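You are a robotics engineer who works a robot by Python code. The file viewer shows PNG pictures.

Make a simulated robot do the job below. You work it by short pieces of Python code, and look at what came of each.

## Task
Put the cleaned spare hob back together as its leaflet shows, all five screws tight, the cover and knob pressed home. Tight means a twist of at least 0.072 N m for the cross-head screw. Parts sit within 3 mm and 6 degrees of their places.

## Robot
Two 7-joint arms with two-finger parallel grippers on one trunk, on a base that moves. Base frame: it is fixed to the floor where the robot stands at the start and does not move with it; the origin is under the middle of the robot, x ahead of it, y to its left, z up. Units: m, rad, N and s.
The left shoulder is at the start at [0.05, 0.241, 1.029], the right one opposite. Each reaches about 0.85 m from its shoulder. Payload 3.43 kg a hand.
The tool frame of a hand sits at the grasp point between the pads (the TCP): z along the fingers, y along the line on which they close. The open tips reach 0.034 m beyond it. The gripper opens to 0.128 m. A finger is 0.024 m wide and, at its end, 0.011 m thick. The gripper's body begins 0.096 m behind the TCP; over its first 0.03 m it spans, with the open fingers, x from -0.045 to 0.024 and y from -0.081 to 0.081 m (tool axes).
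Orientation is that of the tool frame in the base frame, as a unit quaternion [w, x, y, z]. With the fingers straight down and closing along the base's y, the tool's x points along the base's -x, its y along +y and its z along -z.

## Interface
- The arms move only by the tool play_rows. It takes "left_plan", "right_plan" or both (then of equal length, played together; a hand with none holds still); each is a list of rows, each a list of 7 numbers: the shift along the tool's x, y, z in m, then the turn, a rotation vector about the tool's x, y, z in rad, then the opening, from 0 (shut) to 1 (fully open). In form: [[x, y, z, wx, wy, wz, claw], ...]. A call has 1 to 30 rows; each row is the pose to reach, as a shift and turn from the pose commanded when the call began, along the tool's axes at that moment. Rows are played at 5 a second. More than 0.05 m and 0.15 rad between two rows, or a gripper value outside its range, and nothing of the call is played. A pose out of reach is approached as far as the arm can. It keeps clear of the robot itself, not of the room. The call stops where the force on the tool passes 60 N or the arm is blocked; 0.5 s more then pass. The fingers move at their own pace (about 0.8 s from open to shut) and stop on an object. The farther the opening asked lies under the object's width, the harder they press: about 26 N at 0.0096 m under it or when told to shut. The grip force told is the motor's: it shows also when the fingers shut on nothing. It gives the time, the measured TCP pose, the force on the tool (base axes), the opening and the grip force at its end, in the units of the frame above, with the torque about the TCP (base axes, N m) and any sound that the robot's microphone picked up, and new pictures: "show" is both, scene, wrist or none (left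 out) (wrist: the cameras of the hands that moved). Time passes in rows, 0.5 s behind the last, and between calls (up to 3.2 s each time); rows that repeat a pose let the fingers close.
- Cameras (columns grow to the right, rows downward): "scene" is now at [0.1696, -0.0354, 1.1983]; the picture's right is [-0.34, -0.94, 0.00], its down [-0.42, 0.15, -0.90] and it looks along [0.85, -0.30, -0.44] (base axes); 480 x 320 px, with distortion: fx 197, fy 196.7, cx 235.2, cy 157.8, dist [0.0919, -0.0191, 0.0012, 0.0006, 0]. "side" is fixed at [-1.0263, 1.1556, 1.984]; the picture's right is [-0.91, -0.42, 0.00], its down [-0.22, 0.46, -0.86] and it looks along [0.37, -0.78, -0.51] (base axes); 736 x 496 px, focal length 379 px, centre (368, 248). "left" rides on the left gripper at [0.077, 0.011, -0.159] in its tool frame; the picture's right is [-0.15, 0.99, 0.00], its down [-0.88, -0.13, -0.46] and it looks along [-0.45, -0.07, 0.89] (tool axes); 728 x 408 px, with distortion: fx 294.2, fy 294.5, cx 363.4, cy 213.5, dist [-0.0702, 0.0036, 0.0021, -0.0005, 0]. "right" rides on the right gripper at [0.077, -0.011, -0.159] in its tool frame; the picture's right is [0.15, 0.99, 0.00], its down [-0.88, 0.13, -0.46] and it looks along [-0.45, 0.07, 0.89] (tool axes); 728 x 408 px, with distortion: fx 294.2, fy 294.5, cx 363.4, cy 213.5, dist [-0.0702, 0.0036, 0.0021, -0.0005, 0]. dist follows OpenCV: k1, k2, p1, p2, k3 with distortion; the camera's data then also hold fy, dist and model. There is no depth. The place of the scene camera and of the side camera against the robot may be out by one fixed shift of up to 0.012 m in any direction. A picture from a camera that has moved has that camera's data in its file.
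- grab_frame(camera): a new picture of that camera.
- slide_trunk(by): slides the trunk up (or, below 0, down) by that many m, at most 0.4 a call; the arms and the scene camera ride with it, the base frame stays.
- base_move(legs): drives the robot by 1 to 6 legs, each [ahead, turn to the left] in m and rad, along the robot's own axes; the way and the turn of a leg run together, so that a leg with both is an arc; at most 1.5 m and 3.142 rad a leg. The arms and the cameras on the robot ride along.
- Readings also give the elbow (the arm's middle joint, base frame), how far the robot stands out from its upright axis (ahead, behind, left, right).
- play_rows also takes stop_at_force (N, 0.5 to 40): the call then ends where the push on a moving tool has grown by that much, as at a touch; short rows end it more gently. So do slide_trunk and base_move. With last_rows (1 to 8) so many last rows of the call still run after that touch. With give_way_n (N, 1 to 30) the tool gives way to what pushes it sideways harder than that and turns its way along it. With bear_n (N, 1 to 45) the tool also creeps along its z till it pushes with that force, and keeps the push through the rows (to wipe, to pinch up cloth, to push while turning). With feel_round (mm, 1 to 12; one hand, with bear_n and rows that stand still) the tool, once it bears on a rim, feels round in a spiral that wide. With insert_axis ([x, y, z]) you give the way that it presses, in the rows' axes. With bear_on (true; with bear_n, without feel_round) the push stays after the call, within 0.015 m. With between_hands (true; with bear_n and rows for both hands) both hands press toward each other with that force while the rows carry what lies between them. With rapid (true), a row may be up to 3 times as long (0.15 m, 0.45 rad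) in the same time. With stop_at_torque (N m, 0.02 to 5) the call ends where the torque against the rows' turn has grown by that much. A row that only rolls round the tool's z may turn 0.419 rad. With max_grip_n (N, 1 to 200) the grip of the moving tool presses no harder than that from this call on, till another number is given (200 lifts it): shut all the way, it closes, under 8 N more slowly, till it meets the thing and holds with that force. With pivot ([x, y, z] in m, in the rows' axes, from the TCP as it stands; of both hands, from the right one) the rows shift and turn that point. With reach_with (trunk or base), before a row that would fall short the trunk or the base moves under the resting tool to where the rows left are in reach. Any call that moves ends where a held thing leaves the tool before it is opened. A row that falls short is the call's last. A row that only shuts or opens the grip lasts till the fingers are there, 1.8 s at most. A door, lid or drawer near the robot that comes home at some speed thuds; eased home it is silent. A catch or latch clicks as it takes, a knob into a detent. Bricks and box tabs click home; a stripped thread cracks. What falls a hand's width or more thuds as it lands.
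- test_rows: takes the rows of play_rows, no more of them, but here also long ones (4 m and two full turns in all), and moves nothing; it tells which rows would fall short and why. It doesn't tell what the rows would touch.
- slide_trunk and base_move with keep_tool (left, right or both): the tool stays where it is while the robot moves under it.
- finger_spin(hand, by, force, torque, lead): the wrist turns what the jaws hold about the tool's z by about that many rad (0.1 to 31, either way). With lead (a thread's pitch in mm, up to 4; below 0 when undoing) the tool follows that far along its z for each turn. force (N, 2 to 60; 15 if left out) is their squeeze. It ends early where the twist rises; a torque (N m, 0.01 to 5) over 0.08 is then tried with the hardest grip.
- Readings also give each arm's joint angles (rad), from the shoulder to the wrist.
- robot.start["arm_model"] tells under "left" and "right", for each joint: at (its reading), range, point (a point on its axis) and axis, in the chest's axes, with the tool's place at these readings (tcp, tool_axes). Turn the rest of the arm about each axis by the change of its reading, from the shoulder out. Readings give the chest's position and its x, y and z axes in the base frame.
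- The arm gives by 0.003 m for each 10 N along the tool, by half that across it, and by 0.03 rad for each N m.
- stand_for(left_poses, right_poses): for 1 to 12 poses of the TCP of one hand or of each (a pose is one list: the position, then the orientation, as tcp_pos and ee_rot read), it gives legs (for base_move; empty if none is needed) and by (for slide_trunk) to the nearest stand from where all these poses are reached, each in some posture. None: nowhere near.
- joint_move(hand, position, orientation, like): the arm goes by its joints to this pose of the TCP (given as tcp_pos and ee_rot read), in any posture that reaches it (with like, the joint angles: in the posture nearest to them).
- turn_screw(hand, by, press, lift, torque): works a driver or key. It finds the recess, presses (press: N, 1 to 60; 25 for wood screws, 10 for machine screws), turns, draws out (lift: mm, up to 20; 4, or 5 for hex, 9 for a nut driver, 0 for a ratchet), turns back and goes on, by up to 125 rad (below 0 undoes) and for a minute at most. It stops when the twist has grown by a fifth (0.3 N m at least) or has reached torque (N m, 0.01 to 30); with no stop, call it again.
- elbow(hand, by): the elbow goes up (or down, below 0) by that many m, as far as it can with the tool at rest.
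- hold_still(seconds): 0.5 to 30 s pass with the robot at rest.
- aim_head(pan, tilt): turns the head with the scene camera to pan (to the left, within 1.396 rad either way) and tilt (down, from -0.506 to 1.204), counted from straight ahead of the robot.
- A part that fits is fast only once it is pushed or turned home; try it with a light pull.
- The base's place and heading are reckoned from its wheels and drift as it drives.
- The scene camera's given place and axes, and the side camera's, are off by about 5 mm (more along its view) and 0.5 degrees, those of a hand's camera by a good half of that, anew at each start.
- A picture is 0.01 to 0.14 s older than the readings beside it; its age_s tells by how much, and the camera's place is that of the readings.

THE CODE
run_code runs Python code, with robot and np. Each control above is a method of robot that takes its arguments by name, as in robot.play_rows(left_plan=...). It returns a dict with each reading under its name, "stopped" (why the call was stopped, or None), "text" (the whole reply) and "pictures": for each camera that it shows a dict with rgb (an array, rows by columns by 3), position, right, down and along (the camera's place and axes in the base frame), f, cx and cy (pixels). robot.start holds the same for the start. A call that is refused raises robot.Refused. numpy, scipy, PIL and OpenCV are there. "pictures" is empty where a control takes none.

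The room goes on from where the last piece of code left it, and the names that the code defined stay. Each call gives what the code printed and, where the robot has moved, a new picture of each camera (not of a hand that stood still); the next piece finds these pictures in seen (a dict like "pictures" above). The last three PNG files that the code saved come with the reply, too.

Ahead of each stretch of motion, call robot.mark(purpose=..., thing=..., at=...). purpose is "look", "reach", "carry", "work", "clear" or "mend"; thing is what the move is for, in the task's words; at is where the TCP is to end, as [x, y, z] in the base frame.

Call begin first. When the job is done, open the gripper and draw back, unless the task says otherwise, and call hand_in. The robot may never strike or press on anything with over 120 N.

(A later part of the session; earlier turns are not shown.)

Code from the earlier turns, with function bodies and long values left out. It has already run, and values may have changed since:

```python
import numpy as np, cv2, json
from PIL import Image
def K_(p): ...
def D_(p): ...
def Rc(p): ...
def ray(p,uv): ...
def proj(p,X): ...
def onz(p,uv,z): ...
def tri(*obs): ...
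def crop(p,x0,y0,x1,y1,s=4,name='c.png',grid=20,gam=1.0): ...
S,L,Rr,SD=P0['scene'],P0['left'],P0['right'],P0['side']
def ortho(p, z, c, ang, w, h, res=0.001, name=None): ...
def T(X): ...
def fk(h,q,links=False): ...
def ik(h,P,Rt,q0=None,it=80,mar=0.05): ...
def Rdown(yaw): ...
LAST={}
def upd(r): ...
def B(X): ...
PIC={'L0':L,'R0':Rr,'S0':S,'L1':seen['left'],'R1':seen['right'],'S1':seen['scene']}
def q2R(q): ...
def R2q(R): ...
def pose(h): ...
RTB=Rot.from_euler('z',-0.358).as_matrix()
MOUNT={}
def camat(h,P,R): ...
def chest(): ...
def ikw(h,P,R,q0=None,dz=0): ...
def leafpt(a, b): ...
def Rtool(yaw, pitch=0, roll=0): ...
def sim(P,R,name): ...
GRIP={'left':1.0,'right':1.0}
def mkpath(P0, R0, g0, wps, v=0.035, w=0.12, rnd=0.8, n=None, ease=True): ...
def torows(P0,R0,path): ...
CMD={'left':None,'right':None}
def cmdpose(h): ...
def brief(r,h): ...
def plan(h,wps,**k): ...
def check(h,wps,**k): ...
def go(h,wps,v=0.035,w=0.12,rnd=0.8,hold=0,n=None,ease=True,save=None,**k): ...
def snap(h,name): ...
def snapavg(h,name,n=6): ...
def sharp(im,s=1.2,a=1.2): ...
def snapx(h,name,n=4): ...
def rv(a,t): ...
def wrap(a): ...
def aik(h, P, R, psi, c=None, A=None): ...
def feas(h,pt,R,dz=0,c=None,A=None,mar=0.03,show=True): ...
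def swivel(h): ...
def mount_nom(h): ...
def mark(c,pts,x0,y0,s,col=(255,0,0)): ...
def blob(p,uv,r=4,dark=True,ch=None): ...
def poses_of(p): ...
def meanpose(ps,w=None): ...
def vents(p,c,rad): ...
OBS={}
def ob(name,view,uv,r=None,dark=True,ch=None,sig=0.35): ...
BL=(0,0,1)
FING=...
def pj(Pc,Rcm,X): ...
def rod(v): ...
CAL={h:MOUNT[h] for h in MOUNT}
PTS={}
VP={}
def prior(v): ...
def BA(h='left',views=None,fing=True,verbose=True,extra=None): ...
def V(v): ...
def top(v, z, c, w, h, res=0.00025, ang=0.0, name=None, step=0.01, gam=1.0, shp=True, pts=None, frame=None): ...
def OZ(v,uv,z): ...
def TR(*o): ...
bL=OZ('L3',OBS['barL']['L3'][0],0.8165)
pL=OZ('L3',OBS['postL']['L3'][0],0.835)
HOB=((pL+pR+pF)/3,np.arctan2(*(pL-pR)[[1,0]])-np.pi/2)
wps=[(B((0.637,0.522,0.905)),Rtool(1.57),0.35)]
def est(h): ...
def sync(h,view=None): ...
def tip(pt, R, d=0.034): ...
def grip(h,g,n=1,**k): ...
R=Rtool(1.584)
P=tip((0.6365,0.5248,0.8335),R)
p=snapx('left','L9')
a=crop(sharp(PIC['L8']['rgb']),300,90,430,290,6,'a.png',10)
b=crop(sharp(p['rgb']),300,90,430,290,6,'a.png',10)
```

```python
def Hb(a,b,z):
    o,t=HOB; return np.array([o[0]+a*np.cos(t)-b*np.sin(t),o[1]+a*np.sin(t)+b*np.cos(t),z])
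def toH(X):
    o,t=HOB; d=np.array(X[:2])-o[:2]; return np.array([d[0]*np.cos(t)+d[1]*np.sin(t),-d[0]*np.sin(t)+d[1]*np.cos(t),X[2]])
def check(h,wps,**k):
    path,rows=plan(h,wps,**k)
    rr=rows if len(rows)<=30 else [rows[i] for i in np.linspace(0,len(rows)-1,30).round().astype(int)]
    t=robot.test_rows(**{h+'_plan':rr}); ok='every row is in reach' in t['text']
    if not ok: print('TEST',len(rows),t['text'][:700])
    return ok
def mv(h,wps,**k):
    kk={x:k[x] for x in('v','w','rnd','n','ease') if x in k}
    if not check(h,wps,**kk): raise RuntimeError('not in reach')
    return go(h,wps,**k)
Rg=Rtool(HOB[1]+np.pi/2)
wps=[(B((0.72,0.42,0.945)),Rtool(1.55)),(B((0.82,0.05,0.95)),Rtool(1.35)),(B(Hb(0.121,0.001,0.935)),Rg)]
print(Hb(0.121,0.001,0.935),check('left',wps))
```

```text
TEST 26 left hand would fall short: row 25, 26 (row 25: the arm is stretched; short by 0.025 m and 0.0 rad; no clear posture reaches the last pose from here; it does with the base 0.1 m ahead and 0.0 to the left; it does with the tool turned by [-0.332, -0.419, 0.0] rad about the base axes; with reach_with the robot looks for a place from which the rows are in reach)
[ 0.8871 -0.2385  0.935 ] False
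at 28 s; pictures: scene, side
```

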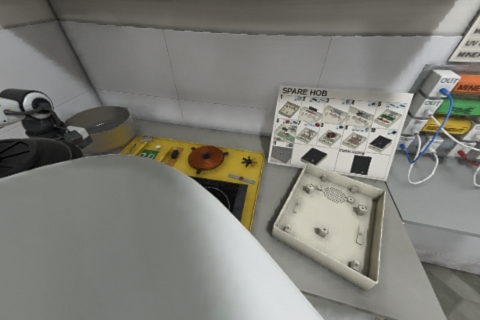

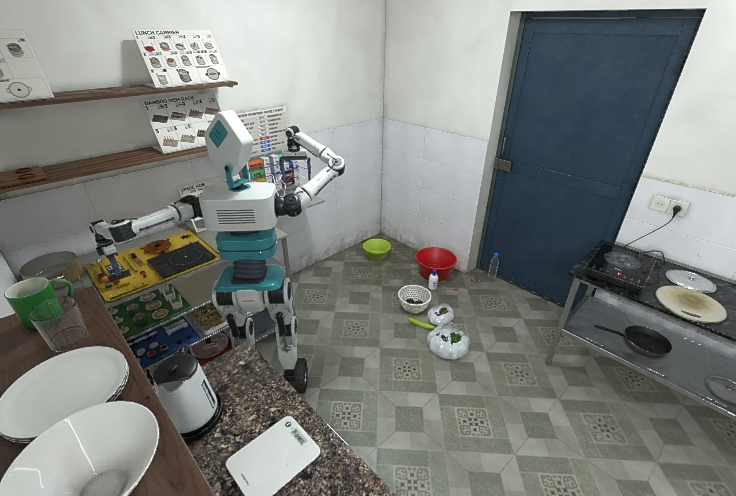

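```python
def stand(dphi,dz=0,ahead=0):
    c,A=chest(); Rz=rv([0,0,1],dphi); o=np.array([*LAST['robot x, y, heading'][:2],0])
    return o+Rz@(c-o)+[0,0,dz]+ahead*(Rz@A)[:,0],Rz@A
print('heading T',LAST['robot x, y, heading'][2]+0.358, T([*LAST['robot x, y, heading'][:2],0]))
L9=PIC['L9']
hs=[OZ('L9',u,0.817) for u in[(64,224),(101,259),(83,271),(45,243)]]; print(hs)
tg=dict(slot=(0.89,-0.24,0.89),barR=(0.832,-0.27,0.855),postR=(0.79,-0.288,0.875),postF=(0.688,-0.175,0.875),dispH=(0.64,-0.16,0.86),s0=(0.567,0.449,0.846),s0u=(0.567,0.449,0.89),s2=(0.566,0.519,0.846),s4=(0.566,0.589,0.846),s4u=(0.566,0.589,0.89),knob=(0.68,0.565,0.84),cap1=(0.65,0.415,0.84),drv=(0.79,0.575,0.845),board=(0.815,0.51,0.84),sens=(0.935,0.5,0.84),coil=(0.915,0.265,0.85))
for dphi in (-0.17,-0.24):
    c,A=stand(dphi); print(dphi,'shoulder',T(c+A@[0.05,0.2412,0]))
    for n,t in tg.items(): print('%6s'%n,feas('left',t,Rtool(2.4),0,c,A),feas('left',t,Rtool(1.4),0,c,A))
crop(sharp(L9['rgb']),30,150,300,300,6,'a.png');
```

```text
heading T -0.6920000000000001 [0.215  0.0161 0.    ]
[array([0.9545, 0.5422, 0.817 ]), array([0.9352, 0.5892, 0.817 ]), array([0.9681, 0.6022, 0.817 ]), array([0.9943, 0.561 , 0.817 ])]
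-0.17 shoulder [0.4261 0.1377 1.2211]
  slot ....aaaaaaaaaaaaa..|.aaaaaaaaaaaaa.... ....aaaaaaaaaaaaa..|.aaaaaaaaaaaaa....
  barR ....aaaaaaaaaaaaa..|.aaaaaaaaaaaaa.... ....aaaaaaaaaaaaa..|.aaaaaaaaaaaaa....
 postR ....aaa.....aaaaa..|.aaaaaaaaaaaaa.... ....aaa.....aaaaa..|.aaaaaaaaaaaaa....
 postF ...................|....aaaaaaaaa..... ...................|....aaaaaaaaa.....
 dispH ...................|....aaaaaaaaa..... ...................|....aaaaaaaaa.....
    s0 bbb......aaaaa.....|....aaa........bbb bbbbBBaaaaaaaa.....|....aaa........bbb
   s0u bbbbB....aaaa......|.....a..........bb bbbbBBBaaaaaa......|.....a..........bb
    s2 bbbbbBBaaaaaaaa....|...aaaa........bbb bbbbbBBaaaaaaaa....|...aaaa........bbb
    s4 ......Ba......aaa..|.aaaaaa.......bbb. ......Ba......aa...|.aaaaaa.......bbb.
   s4u bb...bBBaa....a....|...aaa.........bbb .....bBBaa....a....|...aaa.........bb.
  knob bbbbBBaaaaaaaaaaa..|.aaaaaa..bbbbbbbbb bb..BBaaaaaaa......|.aaaaaa..bbbbbbbbb
  cap1 bbBBBBaaaaaaaaa....|...aaaa.....bbbbbb b.BBBBaaaaaaaa.....|...aaaa.....bbbbbb
   drv ..bbBa...aaaaaaaa..|.BBBBBBBbbbbbbbb.. ..bbBa.....aaaaaa..|.BBBBBBBbbbbbbbb..
 board bbBBaaaaaaaaaaaaa..|.BBBBBBBbbbbbbbbbb bbBBaa.....aaaaaa..|.BBBBBBBbbbbbbbbbb
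  sens ...................|.................. ...................|..................
  coil bBBaaaaaaaaaaaaaa..|.aaaaaaaaabbbbbbbb bBBaaaaaaaaaaaaaa..|.aaaaaaaaabbbbbbbb
-0.24 shoulder [0.434  0.1226 1.2211]
  slot ....aaaaaaaaaaaaa..|.aaaaaaaaaaaaa.... ....aaaaaaaaaaaaa..|.aaaaaaaaaaaaa....
  barR ....aaaaaaaaaaaaa..|.aaaaaaaaaaaaa.... ....aaaaaaaaaaaaa..|.aaaaaaaaaaaaa....
 postR ....aaa.....aaaaa..|.aaaaaaaaaaaaa.... ....aaa.....aaaaa..|.aaaaaaaaaaaaa....
 postF ...................|....aaaaaaaaa..... ...................|....aaaaaaaaa.....
 dispH ...................|....aaaaaaaa...... ...................|....aaaaaaaa......
    s0 bbbb.....aaaaaa....|...aaaa.........bb bbbbbBBaaaaaaaa....|...aaaa.........bb
   s0u bbbbb....aaaaa.....|....aa..........bb bbbbbBBaaaaaaa.....|....aa..........bb
    s2 .....bBaa.....a....|...aaaa.........b. .....bBaa.....a....|...aaaa.........b.
    s4 .......b........B..|.aaaaa.........b.. .......b...........|.aaaaa.........b..
   s4u ...................|...aaa..........b. ...................|...aaa..........b.
  knob .....bBa.....aaaa..|.aaaaaa....bbbbbb. .....bBa...........|.aaaaaa....bbbbbb.
  cap1 bbbBBBaaaaaaaaa....|...aaaa......bbbbb b.bBBBaaaaaaaa.....|...aaaa......bbbbb
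   drv ....bB........aaB..|.BBBBBBBbbbbbb.... ....bB........aaB..|.BBBBBBBbbbbbb....
 board bbbBBaaaaaaaaaaaa..|.BBBBBBBbbbbbbbbbb bbbBBa......aaaaa..|.BBBBBBBbbbbbbbbbb
  sens ...................|.................. ...................|..................
  coil BBBaaaaaaaaaaaaaa..|.aaaBBBBBbbbbbbBBB BBBaaaaaaaaaaaaaa..|.aaaBBBBBbbbbbbBBB
at 28 s; pictures: a.png
```

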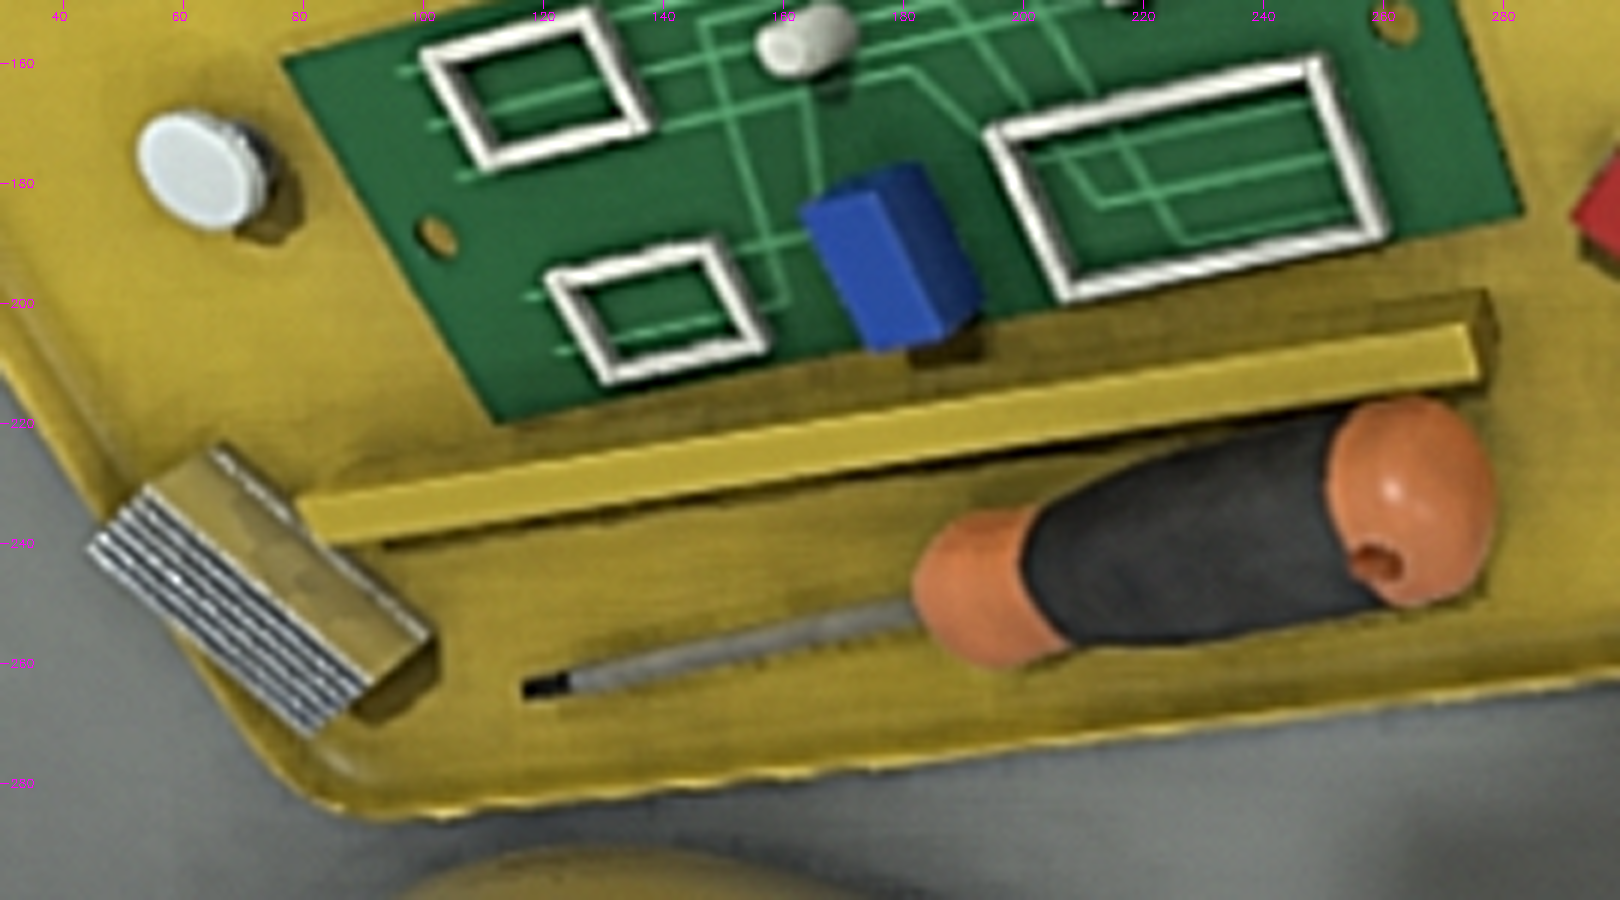

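```python
r=upd(robot.base_move(legs=[[0,-0.22]])); CMD['left']=None; brief(r,'left'); print(r['robot x, y, heading'],r['chest position'])
p=snapx('left','L10'); sync('left')
wps=[(B((0.79,0.30,0.945)),Rtool(1.33)),(B((0.85,0.0,0.95)),Rtool(1.28)),(B(Hb(0.119,0.001,0.935)),Rg)]
print(check('left',wps),check('left',wps+[(B(Hb(0.1245,0.001,0.89)),Rg)]))
```

```text
left T [0.7371 0.4186 0.9153] z [-0.003  0.005 -1.   ] xang 1.364 F [ 0.3039 -0.5269 -0.3   ] M [0.0, 0.03, 0.01] w 0.004 gf 26.0 q [1.545, 2.499, -1.799, 1.714, -1.59, 1.332, -1.649]
[0.2035, -0.0573, -1.272] [0.2028, -0.0568, 1.2211]
True True
at 29 s; pictures: scene, right, left, side
```

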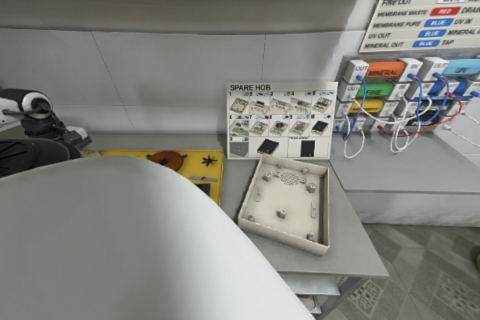

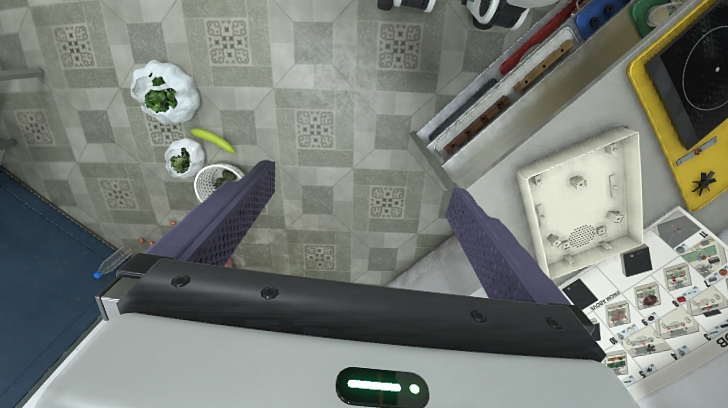

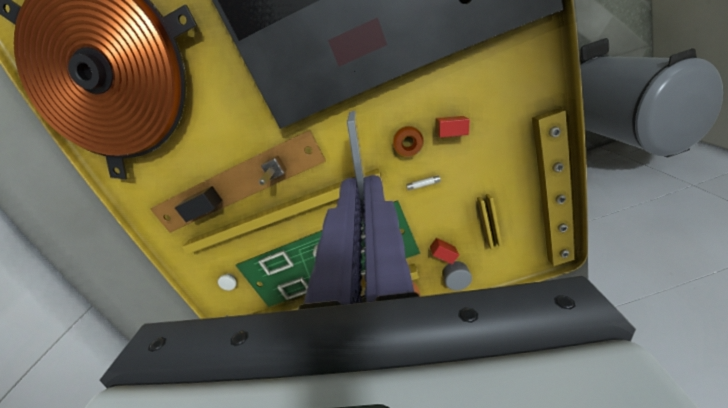

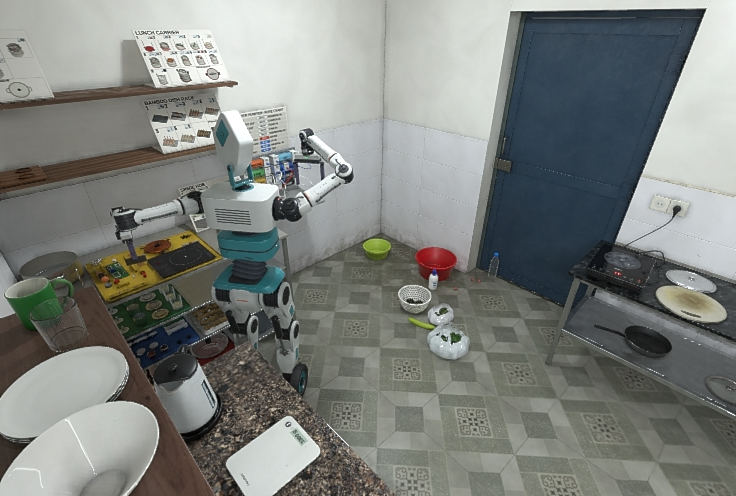

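```python
EP={0:np.zeros(3),1:np.zeros(3)}; EPOCH=[1]; O_=np.array([0.205,-0.058,0])
def fix(P,R,e):
    d=EP[e] if np.isscalar(e) else e; Rz=rv([0,0,1],d[2]); return O_+Rz@(P-O_)+[d[0],d[1],0],Rz@R
def rawpose(h): return np.array(LAST[h+'_tcp_pos'],float),q2R(LAST[h+'_ee_rot'])
def rawchest(): return np.array(LAST['chest position']),np.array(LAST['chest axes']).T
def pose(h): return fix(*rawpose(h),EPOCH[0])
def chest(): return fix(*rawchest(),EPOCH[0])
for n,p in PIC.items(): p['ep']=0
PIC['L10']['ep']=1
def snapx(h,name,n=4):
    ims=[]
    for i in range(n):
        p=dict(robot.grab_frame(camera=h)['pictures'][h]); ims.append(p['rgb'].astype(np.float32))
    p['rgb']=np.clip(np.mean(ims,0),0,255).round().astype(np.uint8)
    if h in('left','right'): p.update(hand=h,tcp=rawpose(h),q=list(LAST[h+'_joint angles']),chest=rawchest(),w=LAST[h+'_gripper_width'],cmd=CMD[h])
    p['ep']=EPOCH[0]; PIC[name]=p; VP.pop(name,None); return p
def rawprior(v):
    p=PIC[v]
    if 'prior' not in p: p['prior']=meanpose(poses_of(p))
    return p['prior']
def prior(v): return fix(*rawprior(v),PIC[v]['ep'])
def est(h):
    snapx(h,'_e',1); return prior('_e')
from scipy.sparse import lil_matrix
def BA(verbose=False):
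    obs={n:d for n,d in OBS.items() if len(d)>1}; names=list(obs); vs=sorted({v for d in obs.values() for v in d})
    X0=np.array([PTS[n] if n in PTS else tri(*[(V(v),o[0]) for v,o in obs[n].items()])[0] for n in names])
    per={v:([i for i,n in enumerate(names) if v in obs[n]]) for v in vs}
    uv={v:np.array([obs[names[i]][v][0] for i in per[v]]) for v in vs}; sg={v:np.array([obs[names[i]][v][1] for i in per[v]]) for v in vs}
    ne=max(EP); o1=14; o2=o1+3*ne; o3=o2+6*len(vs); HI={'left':0,'right':7}; rp={v:rawprior(v) for v in vs}
    def unpack(x):
        cal={h:(MOUNT[h][0]+x[o:o+3]*1e-3,rod(x[o+3:o+6]*1e-3)@MOUNT[h][1]) for h,o in HI.items()}
        ep={0:np.zeros(3)}
        for e in range(1,ne+1): ep[e]=x[o1+3*e-3:o1+3*e]*1e-3
        ps={}
        for k,v in enumerate(vs):
            d=ep[PIC[v]['ep']]; Rz=rod([0,0,d[2]]); P=O_+Rz@(rp[v][0]-O_)+[d[0],d[1],0]; R=Rz@rp[v][1]
            d=x[o2+6*k:o2+6*k+6]*1e-3; ps[v]=(P+d[:3],rod(d[3:])@R)
        return cal,ep,ps,X0+x[o3:].reshape(-1,3)*1e-3
    def res(x):
        cal,ep,ps,X=unpack(x); r=[]
        for h,o in HI.items():
            r+=[x[o:o+3]/3,x[o+3:o+6]/5,[x[o+6]/1]]
            for (sx,sy),w,u in FING.get(h,[]): r.append((pj(*cal[h],np.array([sx*(0.012+x[o+6]*1e-3),sy*w/2,0.034]))-u)/0.7)
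        for e in range(1,ne+1): r.append((ep[e]-ep[e-1])*1e3/[5,5,20])
        for k,v in enumerate(vs):
            d=x[o2+6*k:o2+6*k+6]; r+=[d[:3]/0.5,d[3:]/0.8]; P,R=ps[v]; t,M=cal[PIC[v]['hand']]
            r.append(((pj(P+R@t,R@M,X[per[v]])-uv[v])/sg[v][:,None]).ravel())
        return np.concatenate(r)
    x0=np.zeros(o3+3*len(names))
    for e in range(1,ne+1): x0[o1+3*e-3:o1+3*e]=EP[e]*1e3
    r0=res(x0); Sp=lil_matrix((len(r0),len(x0)),dtype=int); row=len(r0)-sum(6+2*len(per[v]) for v in vs); Sp[:row,:o2]=1
    for k,v in enumerate(vs):
        m=6+2*len(per[v]); Sp[row:row+m,:o2]=1; Sp[row:row+m,o2+6*k:o2+6*k+6]=1
        for j,i in enumerate(per[v]): Sp[row+6+2*j:row+8+2*j,o3+3*i:o3+3*i+3]=1
        row+=m
    from scipy.optimize._numdiff import approx_derivative,group_columns
    Sp=Sp.tocsr(); gr=group_columns(Sp); x=x0
    for it in range(8):
        f=res(x); J=approx_derivative(res,x,method='2-point',abs_step=1e-3,f0=f,sparsity=(Sp,gr)).toarray(); w=1/np.sqrt(1+(f/2)**2)
        Hh=J.T@(J*w[:,None])+1e-6*np.eye(len(x)); dx=-np.linalg.solve(Hh,J.T@(w*f)); x=x+dx
        if np.abs(dx).max()<0.01: break
    cal,ep,ps,X=unpack(x); sd=np.sqrt(np.diag(np.linalg.inv(Hh))); f=res(x)
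    print('mountL',x[:7].round(2),'+-',sd[:3].round(2),'R',x[7:14].round(2),'chi2',round(f@f,1),'dof',len(f)-len(x),'ep',(ep[ne]*1e3).round(1),sd[o2-3:o2].round(1))
    CAL.update(cal); VP.update(ps); EP.update(ep)
    for i,n in enumerate(names):
        PTS[n]=X[i]; e={v:round(float(np.linalg.norm(proj(V(v),X[i])[0]-o[0])),1) for v,o in obs[n].items()}
        if verbose is True or (verbose and any(n.startswith(k) for k in verbose)) or max(e.values())>1.5: print('%8s'%n,T(X[i]),sd[o3+3*i:][:3].round(1),e if max(e.values())>0.7 else len(e))
SPEC={}  # name: (radius in m, dark, channel)
for n in('postF','postR','postL','barR','barL'): SPEC[n]=(0.0042,True,None)
for k in range(6): SPEC['vent%d'%k]=(0.0030,True,None)
for k in range(5): SPEC['scr%d'%k]=(0.006,False,(-.5,-.5,1))
SPEC.update(mbH1=(0.0046,False,(1,0,0)),mbH2=(0.0046,False,(1,0,0)),dispH1=(0.005,True,(1,-0.6,0)),dispH2=(0.005,True,(1,-0.6,0)),tabL=(0.0042,False,(1,1,-1)),tabF=(0.0042,False,(1,1,-1)),tabR=(0.0042,False,(1,1,-1)),bar1=(0.0047,True,BL),bar2=(0.0047,True,BL),fan=(0.004,True,None),dot=(0.007,False,None))
PTS.update(barL=B(bL),postL=B(pL),scr3=B(OZ('L7',OBS['scr3']['L7'][0],0.8145)),mbH2=B(OZ('L7',OBS['mbH2']['L7'][0],0.8015)),dispH1=B(OZ('L6',OBS['dispH1']['L6'][0],0.803)),tabR=B(OZ('L5',OBS['tabR']['L5'][0],0.814)))
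def track(v,names,shift=(0,0),name='t.png',add=True):
    p=V(v); tiles=[]; out={}
    for n in names:
        u=proj(p,PTS[n])[0]+shift; dep=(PTS[n]-p['position'])@p['along']; r,dk,ch=SPEC[n]; r=r*294/dep
        if not(r+3<u[0]<725-r and r+3<u[1]<405-r): print(n,'out');continue
        try: b=np.array(blob(p,u,r,dk,ch))
        except Exception as e: print(n,'fail');continue
        if not np.isfinite(b).all(): continue
        out[n]=(b-u+shift).round(1)
        if add: OBS.setdefault(n,{})[v]=(b,0.35)
        M=np.array([[5,0,60-5*b[0]],[0,5,60-5*b[1]]]); t=cv2.warpAffine(p['rgb'],M,(120,120),flags=cv2.INTER_CUBIC); cv2.drawMarker(t,(60,60),(255,0,0),0,8,1); cv2.putText(t,n,(2,12),0,.4,(255,0,255),1); tiles.append(t)
    print(v,{k:tuple(map(float,x)) for k,x in out.items()})
    if tiles: Image.fromarray(np.hstack(tiles)).save(name)
track('L10',['scr0','scr1','scr2','scr3','dispH1','dispH2','tabL','tabF','mbH2'],name='t1.png')
track('L9',['scr0','scr1','scr2','scr3','mbH1','mbH2','dispH2'],name='t2.png')
r=mv('left',wps); p=snapx('left','L11')
crop(sharp(p['rgb']),260,20,620,300,4,'a.png');
```

```text
L10 {'scr0': (1.0, -0.2), 'scr1': (1.4, -0.3), 'scr2': (1.0, -0.3), 'scr3': (1.2, -0.4), 'dispH1': (2.2, 0.8), 'dispH2': (1.4, 0.6), 'tabL': (1.8, 0.9), 'tabF': (1.3, -0.4), 'mbH2': (1.8, 0.4)}
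L9 {'scr0': (-0.1, 0.3), 'scr1': (0.1, 0.5), 'scr2': (0.1, 0.3), 'scr3': (-0.2, 0.1), 'mbH1': (0.2, 0.4), 'mbH2': (0.4, 0.6), 'dispH2': (-0.1, 0.2)}
left T [ 0.8828 -0.2373  0.9341] z [ 0.    -0.003 -1.   ] xang 1.258 F [ 0.7607 -0.0357  0.    ] M [0.0, 0.03, 0.0] w 0.004 gf 26.1 q [1.496, 0.616, -1.618, 0.77, -1.548, 1.463, -0.815]
  stopped: None | left joints allow a turn about the tool's z of: [2.094, -3.84]
  err mm [-2.3  0.6 -0.9] rot [-0.0028 -0.0001  0.0014]
at 34 s; pictures: scene, left, side, t1.png, t2.png, a.png
```

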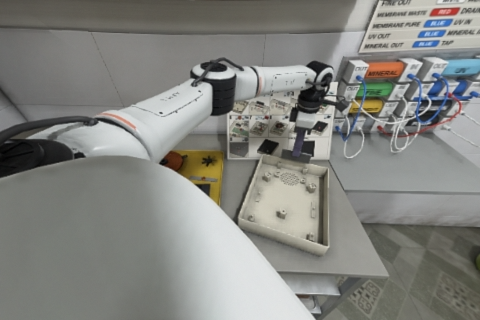

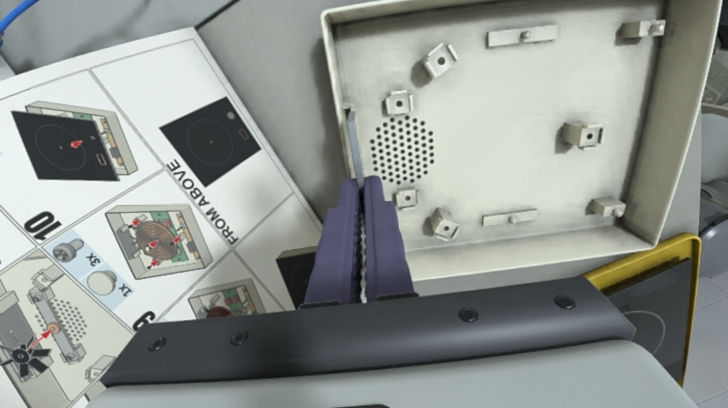

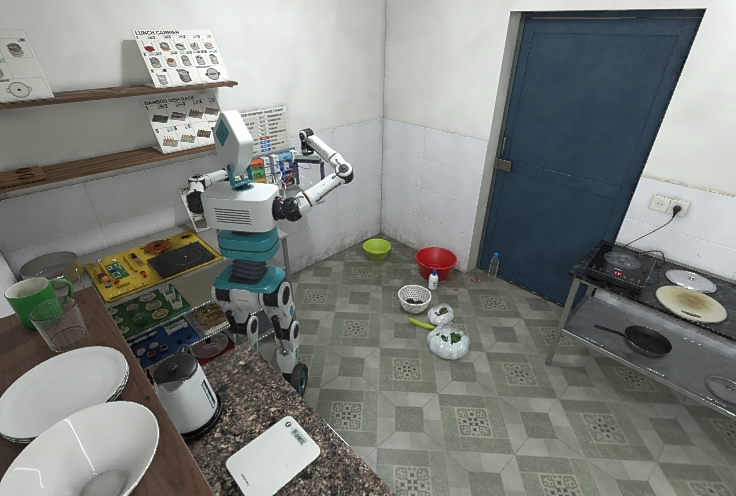

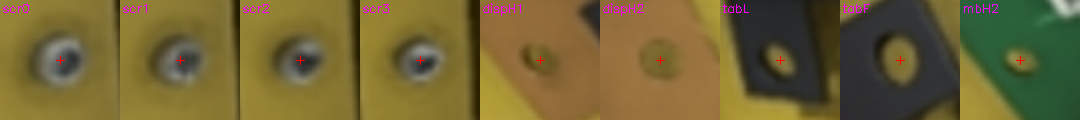

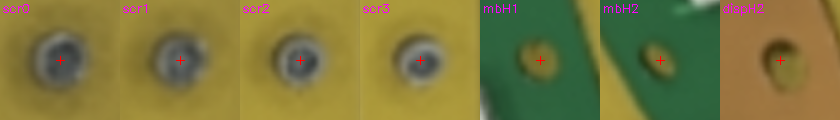

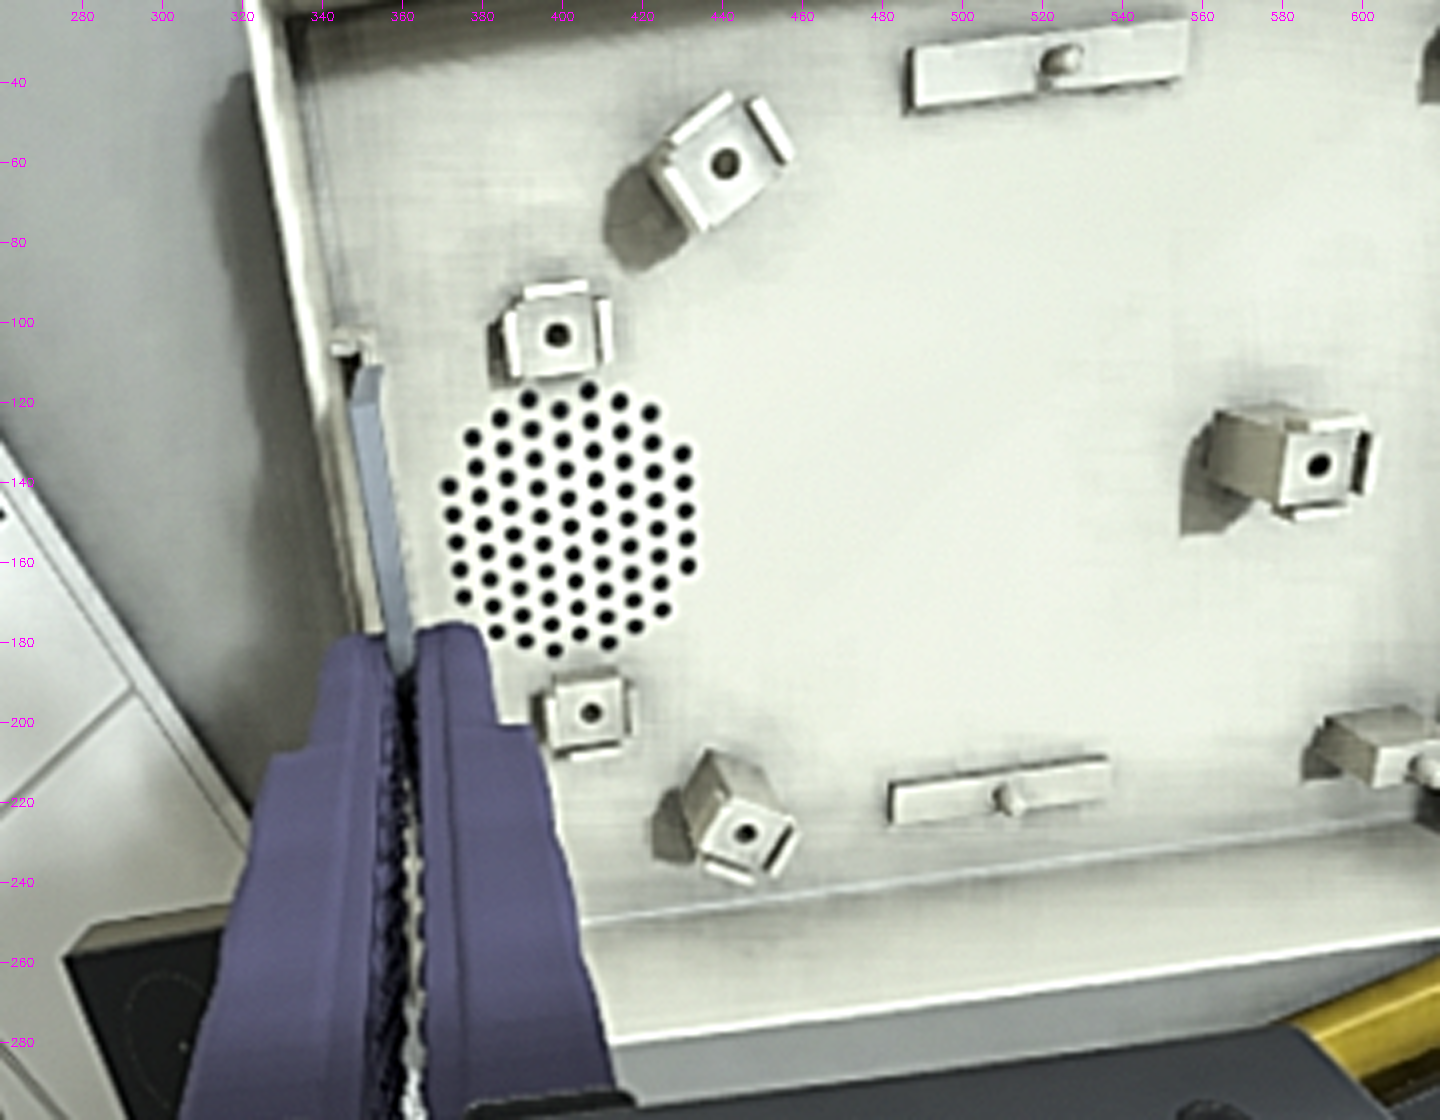

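```python
del OBS['dispH2']['L9']
track('L11',['postF','postR','postL','barR','barL']+['vent%d'%k for k in range(6) if k!=1],name='t1.png')
BA(verbose=('post','bar','vent0','vent3','scr'))
def fitH():
    global HOB
    q={n:T(PTS[n]) for n in('postF','postR','postL','barR','barL')}
    o=(q['postF']+q['postR']+q['postL'])/3
    m=dict(postF=(-1,0),postL=(.5,.866),postR=(.5,-.866))
    t=np.mean([wrap(np.arctan2(*(q[n]-o)[[1,0]])-np.arctan2(m[n][1],m[n][0])) for n in m]); HOB=(o,t); print('HOB',o,t,{n:(toH(q[n])*1000).round(1).tolist() for n in q})
fitH()
print('TCP',toH(T(VP['L11'][0])))
a=top('L1',0.835,(0.12,0),0.16,0.04,0.000125,frame=HOB);b=top('L3',0.835,(0.12,0),0.16,0.04,0.000125,frame=HOB);c=top('L11',0.835,(0.12,0),0.16,0.04,0.000125,frame=HOB)
Image.fromarray(np.vstack([a,b,c])).save('b.png')
print([toH(TR(*o)[0]) for o in ([('L1',(387,300.5)),('L11',(321,12))],[('L1',(463.5,5)),('L11',(655,248))])])
a=top('L1',0.856,(-0.02,0),0.28,0.33,0.0004,frame=HOB,step=0.02);b=top('L11',0.856,(-0.02,0),0.28,0.33,0.0004,frame=HOB,step=0.02)
Image.fromarray(np.hstack([a,b])).save('a.png')
```

```text
L11 {'postF': (-0.3, 2.1), 'postR': (1.3, 3.5), 'postL': (0.9, 1.8), 'barR': (1.5, 2.9), 'barL': (1.0, 2.1), 'vent0': (1.3, 2.3), 'vent2': (1.4, 2.2), 'vent3': (1.1, 2.5), 'vent4': (1.4, 2.6), 'vent5': (1.8, 2.6)}
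mountL [ 2.46  0.76  4.38 -3.03 -0.13 -4.8  -0.4 ] +- [0.57 0.44 0.64] R [0. 0. 0. 0. 0. 0. 0.] chi2 24.4 dof 97 ep [ 0.2  0.4 -2.9] [0.5 1.  1. ]
   vent0 [ 0.8765 -0.2209  0.8088] [0.8 0.6 1.8] 3
   vent3 [ 0.8147 -0.2303  0.809 ] [0.6 0.5 1.7] 3
   postF [ 0.6879 -0.1748  0.8364] [0.4 0.5 1.3] 3
   postR [ 0.7897 -0.2875  0.8367] [0.5 0.6 1.5] 3
    barR [ 0.8313 -0.2694  0.8185] [0.6 0.6 1.7] 3
    barL [ 0.8596 -0.1819  0.8179] [0.9 0.6 1.9] 2
   postL [ 0.8366 -0.1431  0.8364] [0.8 0.6 1.8] 2
    bar1 [0.8368 0.0519 0.8046] [0.7 0.4 1.5] 3
    bar2 [0.849  0.1431 0.8043] [0.9 0.6 1.9] 3
    scr0 [0.567  0.4487 0.8141] [0.6 0.5 1.5] 4
    scr1 [0.5666 0.4836 0.8142] [0.5 0.7 1.6] 4
    scr2 [0.5659 0.5187 0.8143] [0.5 0.8 1.6] 4
    scr3 [0.5655 0.5539 0.8144] [0.5 1.1 1.8] 3
HOB [ 0.7714 -0.2018  0.8365] -0.3131565081821135 {'postF': [-87.7, -0.0, 836.4], 'postR': [43.8, -75.9, 836.7], 'postL': [43.9, 75.9, 836.4], 'barR': [77.8, -45.9, 818.5], 'barL': [77.7, 46.1, 817.9]}
TCP [ 0.1168 -0.0005  0.9346]
[array([ 0.1282, -0.1196,  0.8506]), array([-0.1668,  0.1176,  0.8595])]
at 34 s; pictures: t1.png, b.png, a.png
```

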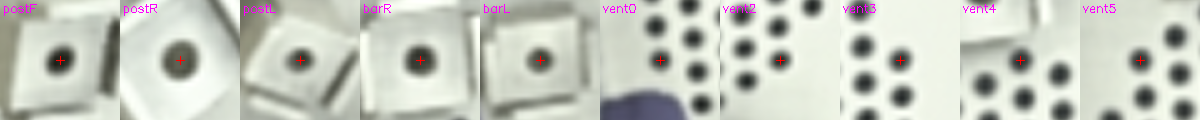

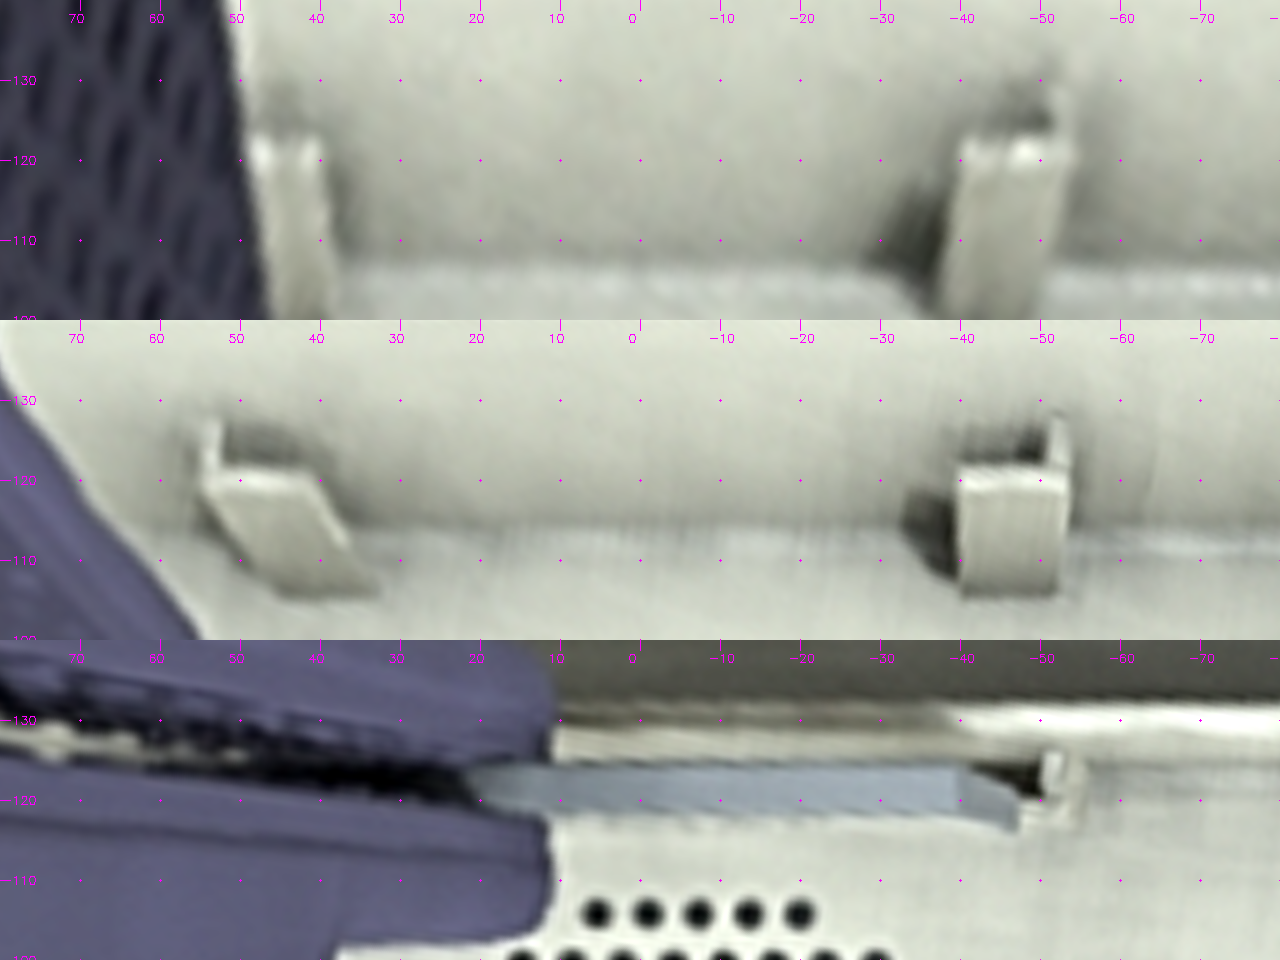

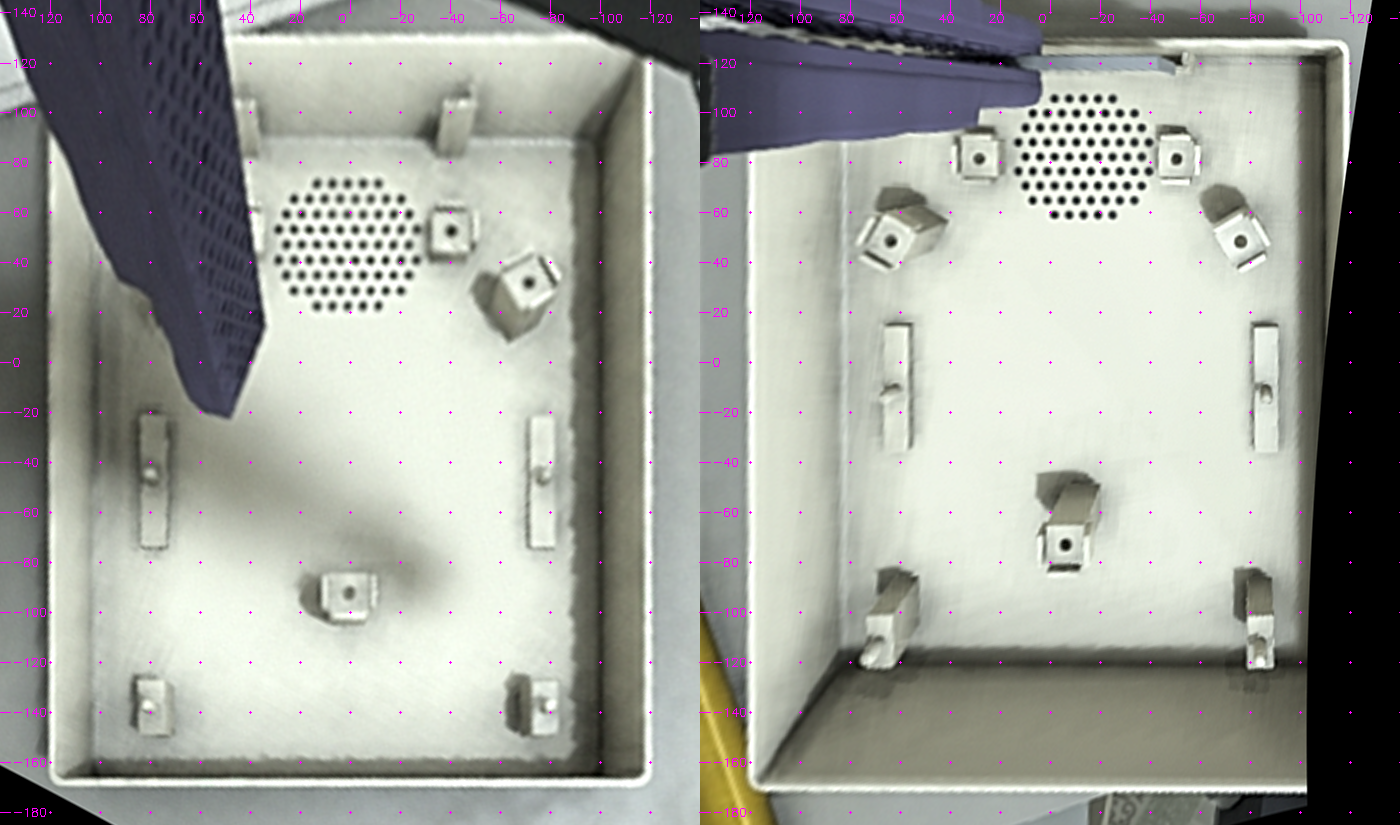

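```python
def toolcam(h):
    t,M=CAL[h]; p={k:L[k] for k in('f','fy','cx','cy','dist')}; p.update(position=t,right=M[:,0],down=M[:,1],along=M[:,2]); return p
def intool(h,uv,z): return onz(toolcam(h),uv,z)
print(intool('left',(351.3,111),0.067),intool('left',(350.7,120.3),0.0274))
sync('left','L11'); Rg=Rtool(HOB[1]+np.pi/2)
r=mv('left',[(B(Hb(0.1228,0.0011,0.9075)),Rg)],v=0.012,stop_at_force=4)
p=snapx('left','L12'); track('L12',['postF','postR','postL','barR','barL','vent3','vent4','vent5'],name='t1.png'); BA(); fitH()
print('TCP',toH(T(VP['L12'][0])),RTB.T@VP['L12'][1][:,2])
crop(sharp(p['rgb']),320,80,390,150,14,'a.png',10);
```

```text
[ 0.0509 -0.0007  0.067 ] [0.0507 0.0003 0.0274]
left T [ 0.8893 -0.2378  0.9054] z [-0.001 -0.004 -1.   ] xang 1.256 F [ 0.2102 -0.562  -1.    ] M [0.0, -0.02, 0.03] w 0.004 gf 25.8 q [1.443, 0.576, -1.616, 0.674, -1.546, 1.415, -0.871]
  stopped: None | left joints allow a turn about the tool's z of: [2.094, -3.84]
  err mm [ 0.7  0.8 -2.1] rot [-0.0043  0.0013 -0.0021]
L12 {'postF': (0.1, 0.2), 'postR': (0.4, 0.4), 'postL': (0.4, -0.2), 'barR': (0.5, 0.1), 'barL': (0.4, -0.2), 'vent3': (0.4, -0.0), 'vent4': (0.6, -0.1), 'vent5': (0.6, -0.0)}
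mountL [ 2.44  0.72  4.36 -3.23  0.01 -4.72 -0.4 ] +- [0.56 0.44 0.64] R [0. 0. 0. 0. 0. 0. 0.] chi2 26.0 dof 113 ep [ 0.2  0.2 -2.7] [0.5 0.9 0.9]
HOB [ 0.7714 -0.2018  0.8364] -0.3131632176067128 {'postF': [-87.7, -0.0, 836.3], 'postR': [43.9, -75.8, 836.6], 'postL': [43.9, 75.8, 836.4], 'barR': [77.8, -45.9, 818.5], 'barL': [77.7, 46.1, 817.8]}
TCP [0.1237 0.0021 0.9062] [-0.0018 -0.0027 -1.    ]
at 36 s; pictures: scene, left, side, t1.png, a.png
```

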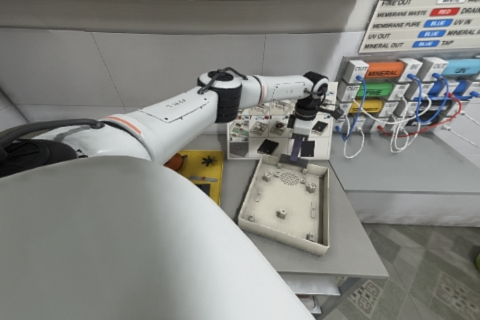

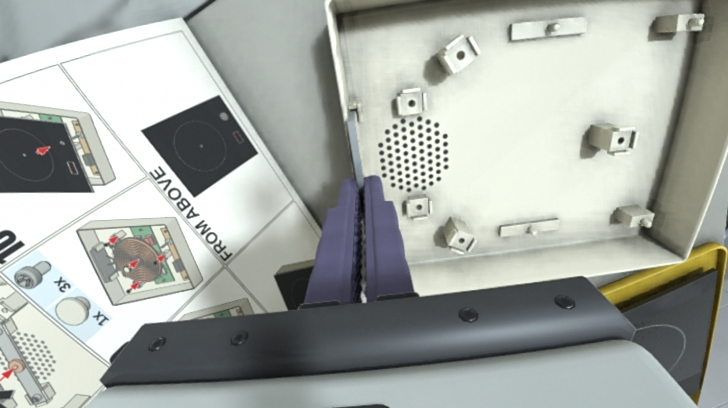

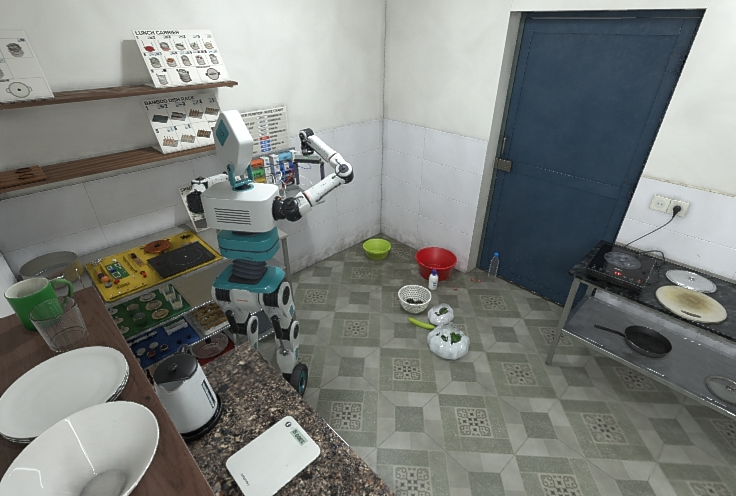

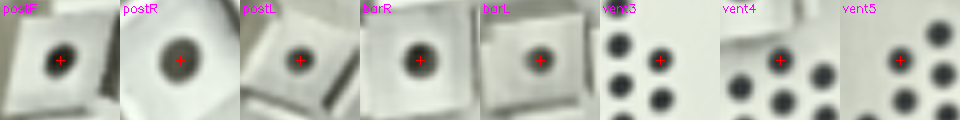

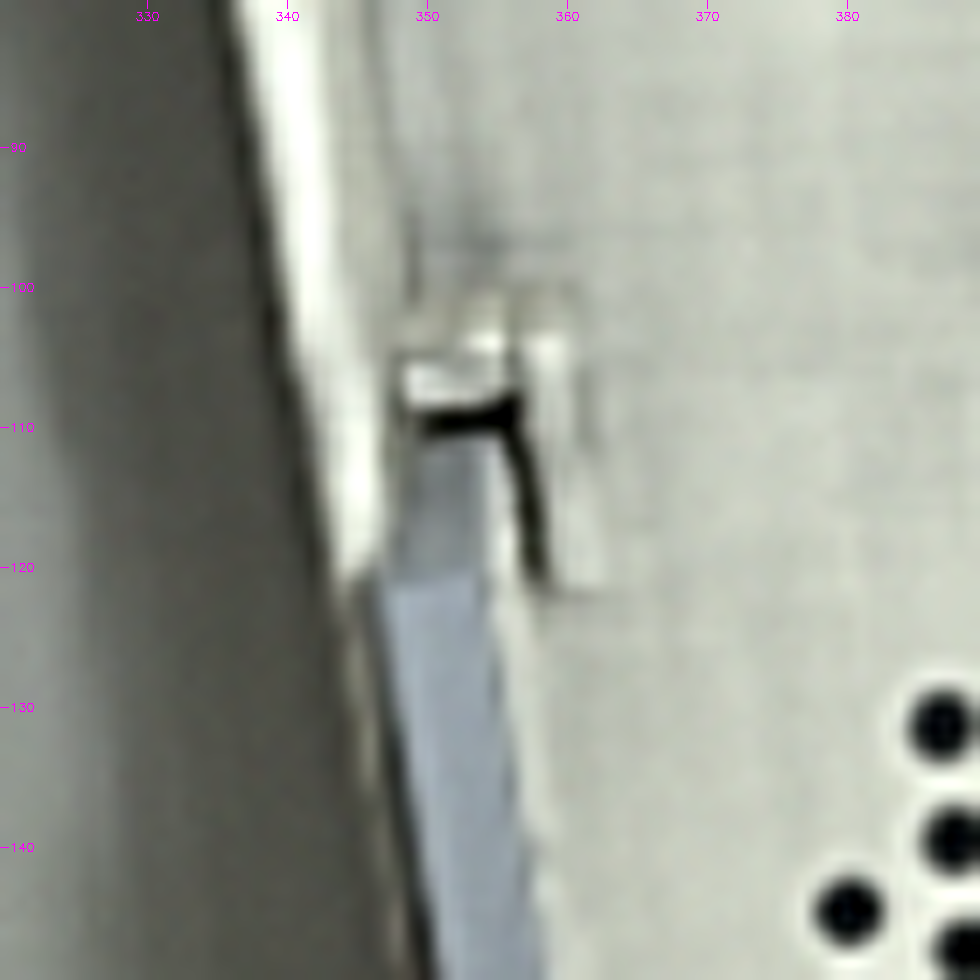

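```python
sync('left','L12')
r=mv('left',[(B(Hb(0.1235,0.0015,0.9040)),Rg),(B(Hb(0.1235,0.0015,0.894)),Rg)],v=0.004,stop_at_force=4,hold=2)
p=snapx('left','L13'); print(toH(T(prior('L13')[0])))
crop(sharp(p['rgb']),320,80,400,200,9,'a.png',10);
```

```text
left T [ 0.8894 -0.2394  0.8942] z [-0.     0.008 -1.   ] xang 1.256 F [ 0.2924 -0.2109  0.1   ] M [0.01, -0.03, 0.01] w 0.004 gf 26.0 q [1.424, 0.548, -1.618, 0.63, -1.548, 1.403, -0.885]
  stopped: None | left joints allow a turn about the tool's z of: [2.094, -3.84]
  err mm [ 0.1 -1.1  0.2] rot [ 0.0085  0.0002 -0.0019]
[0.1238 0.0002 0.8949]
at 37 s; pictures: scene, left, side, a.png
```

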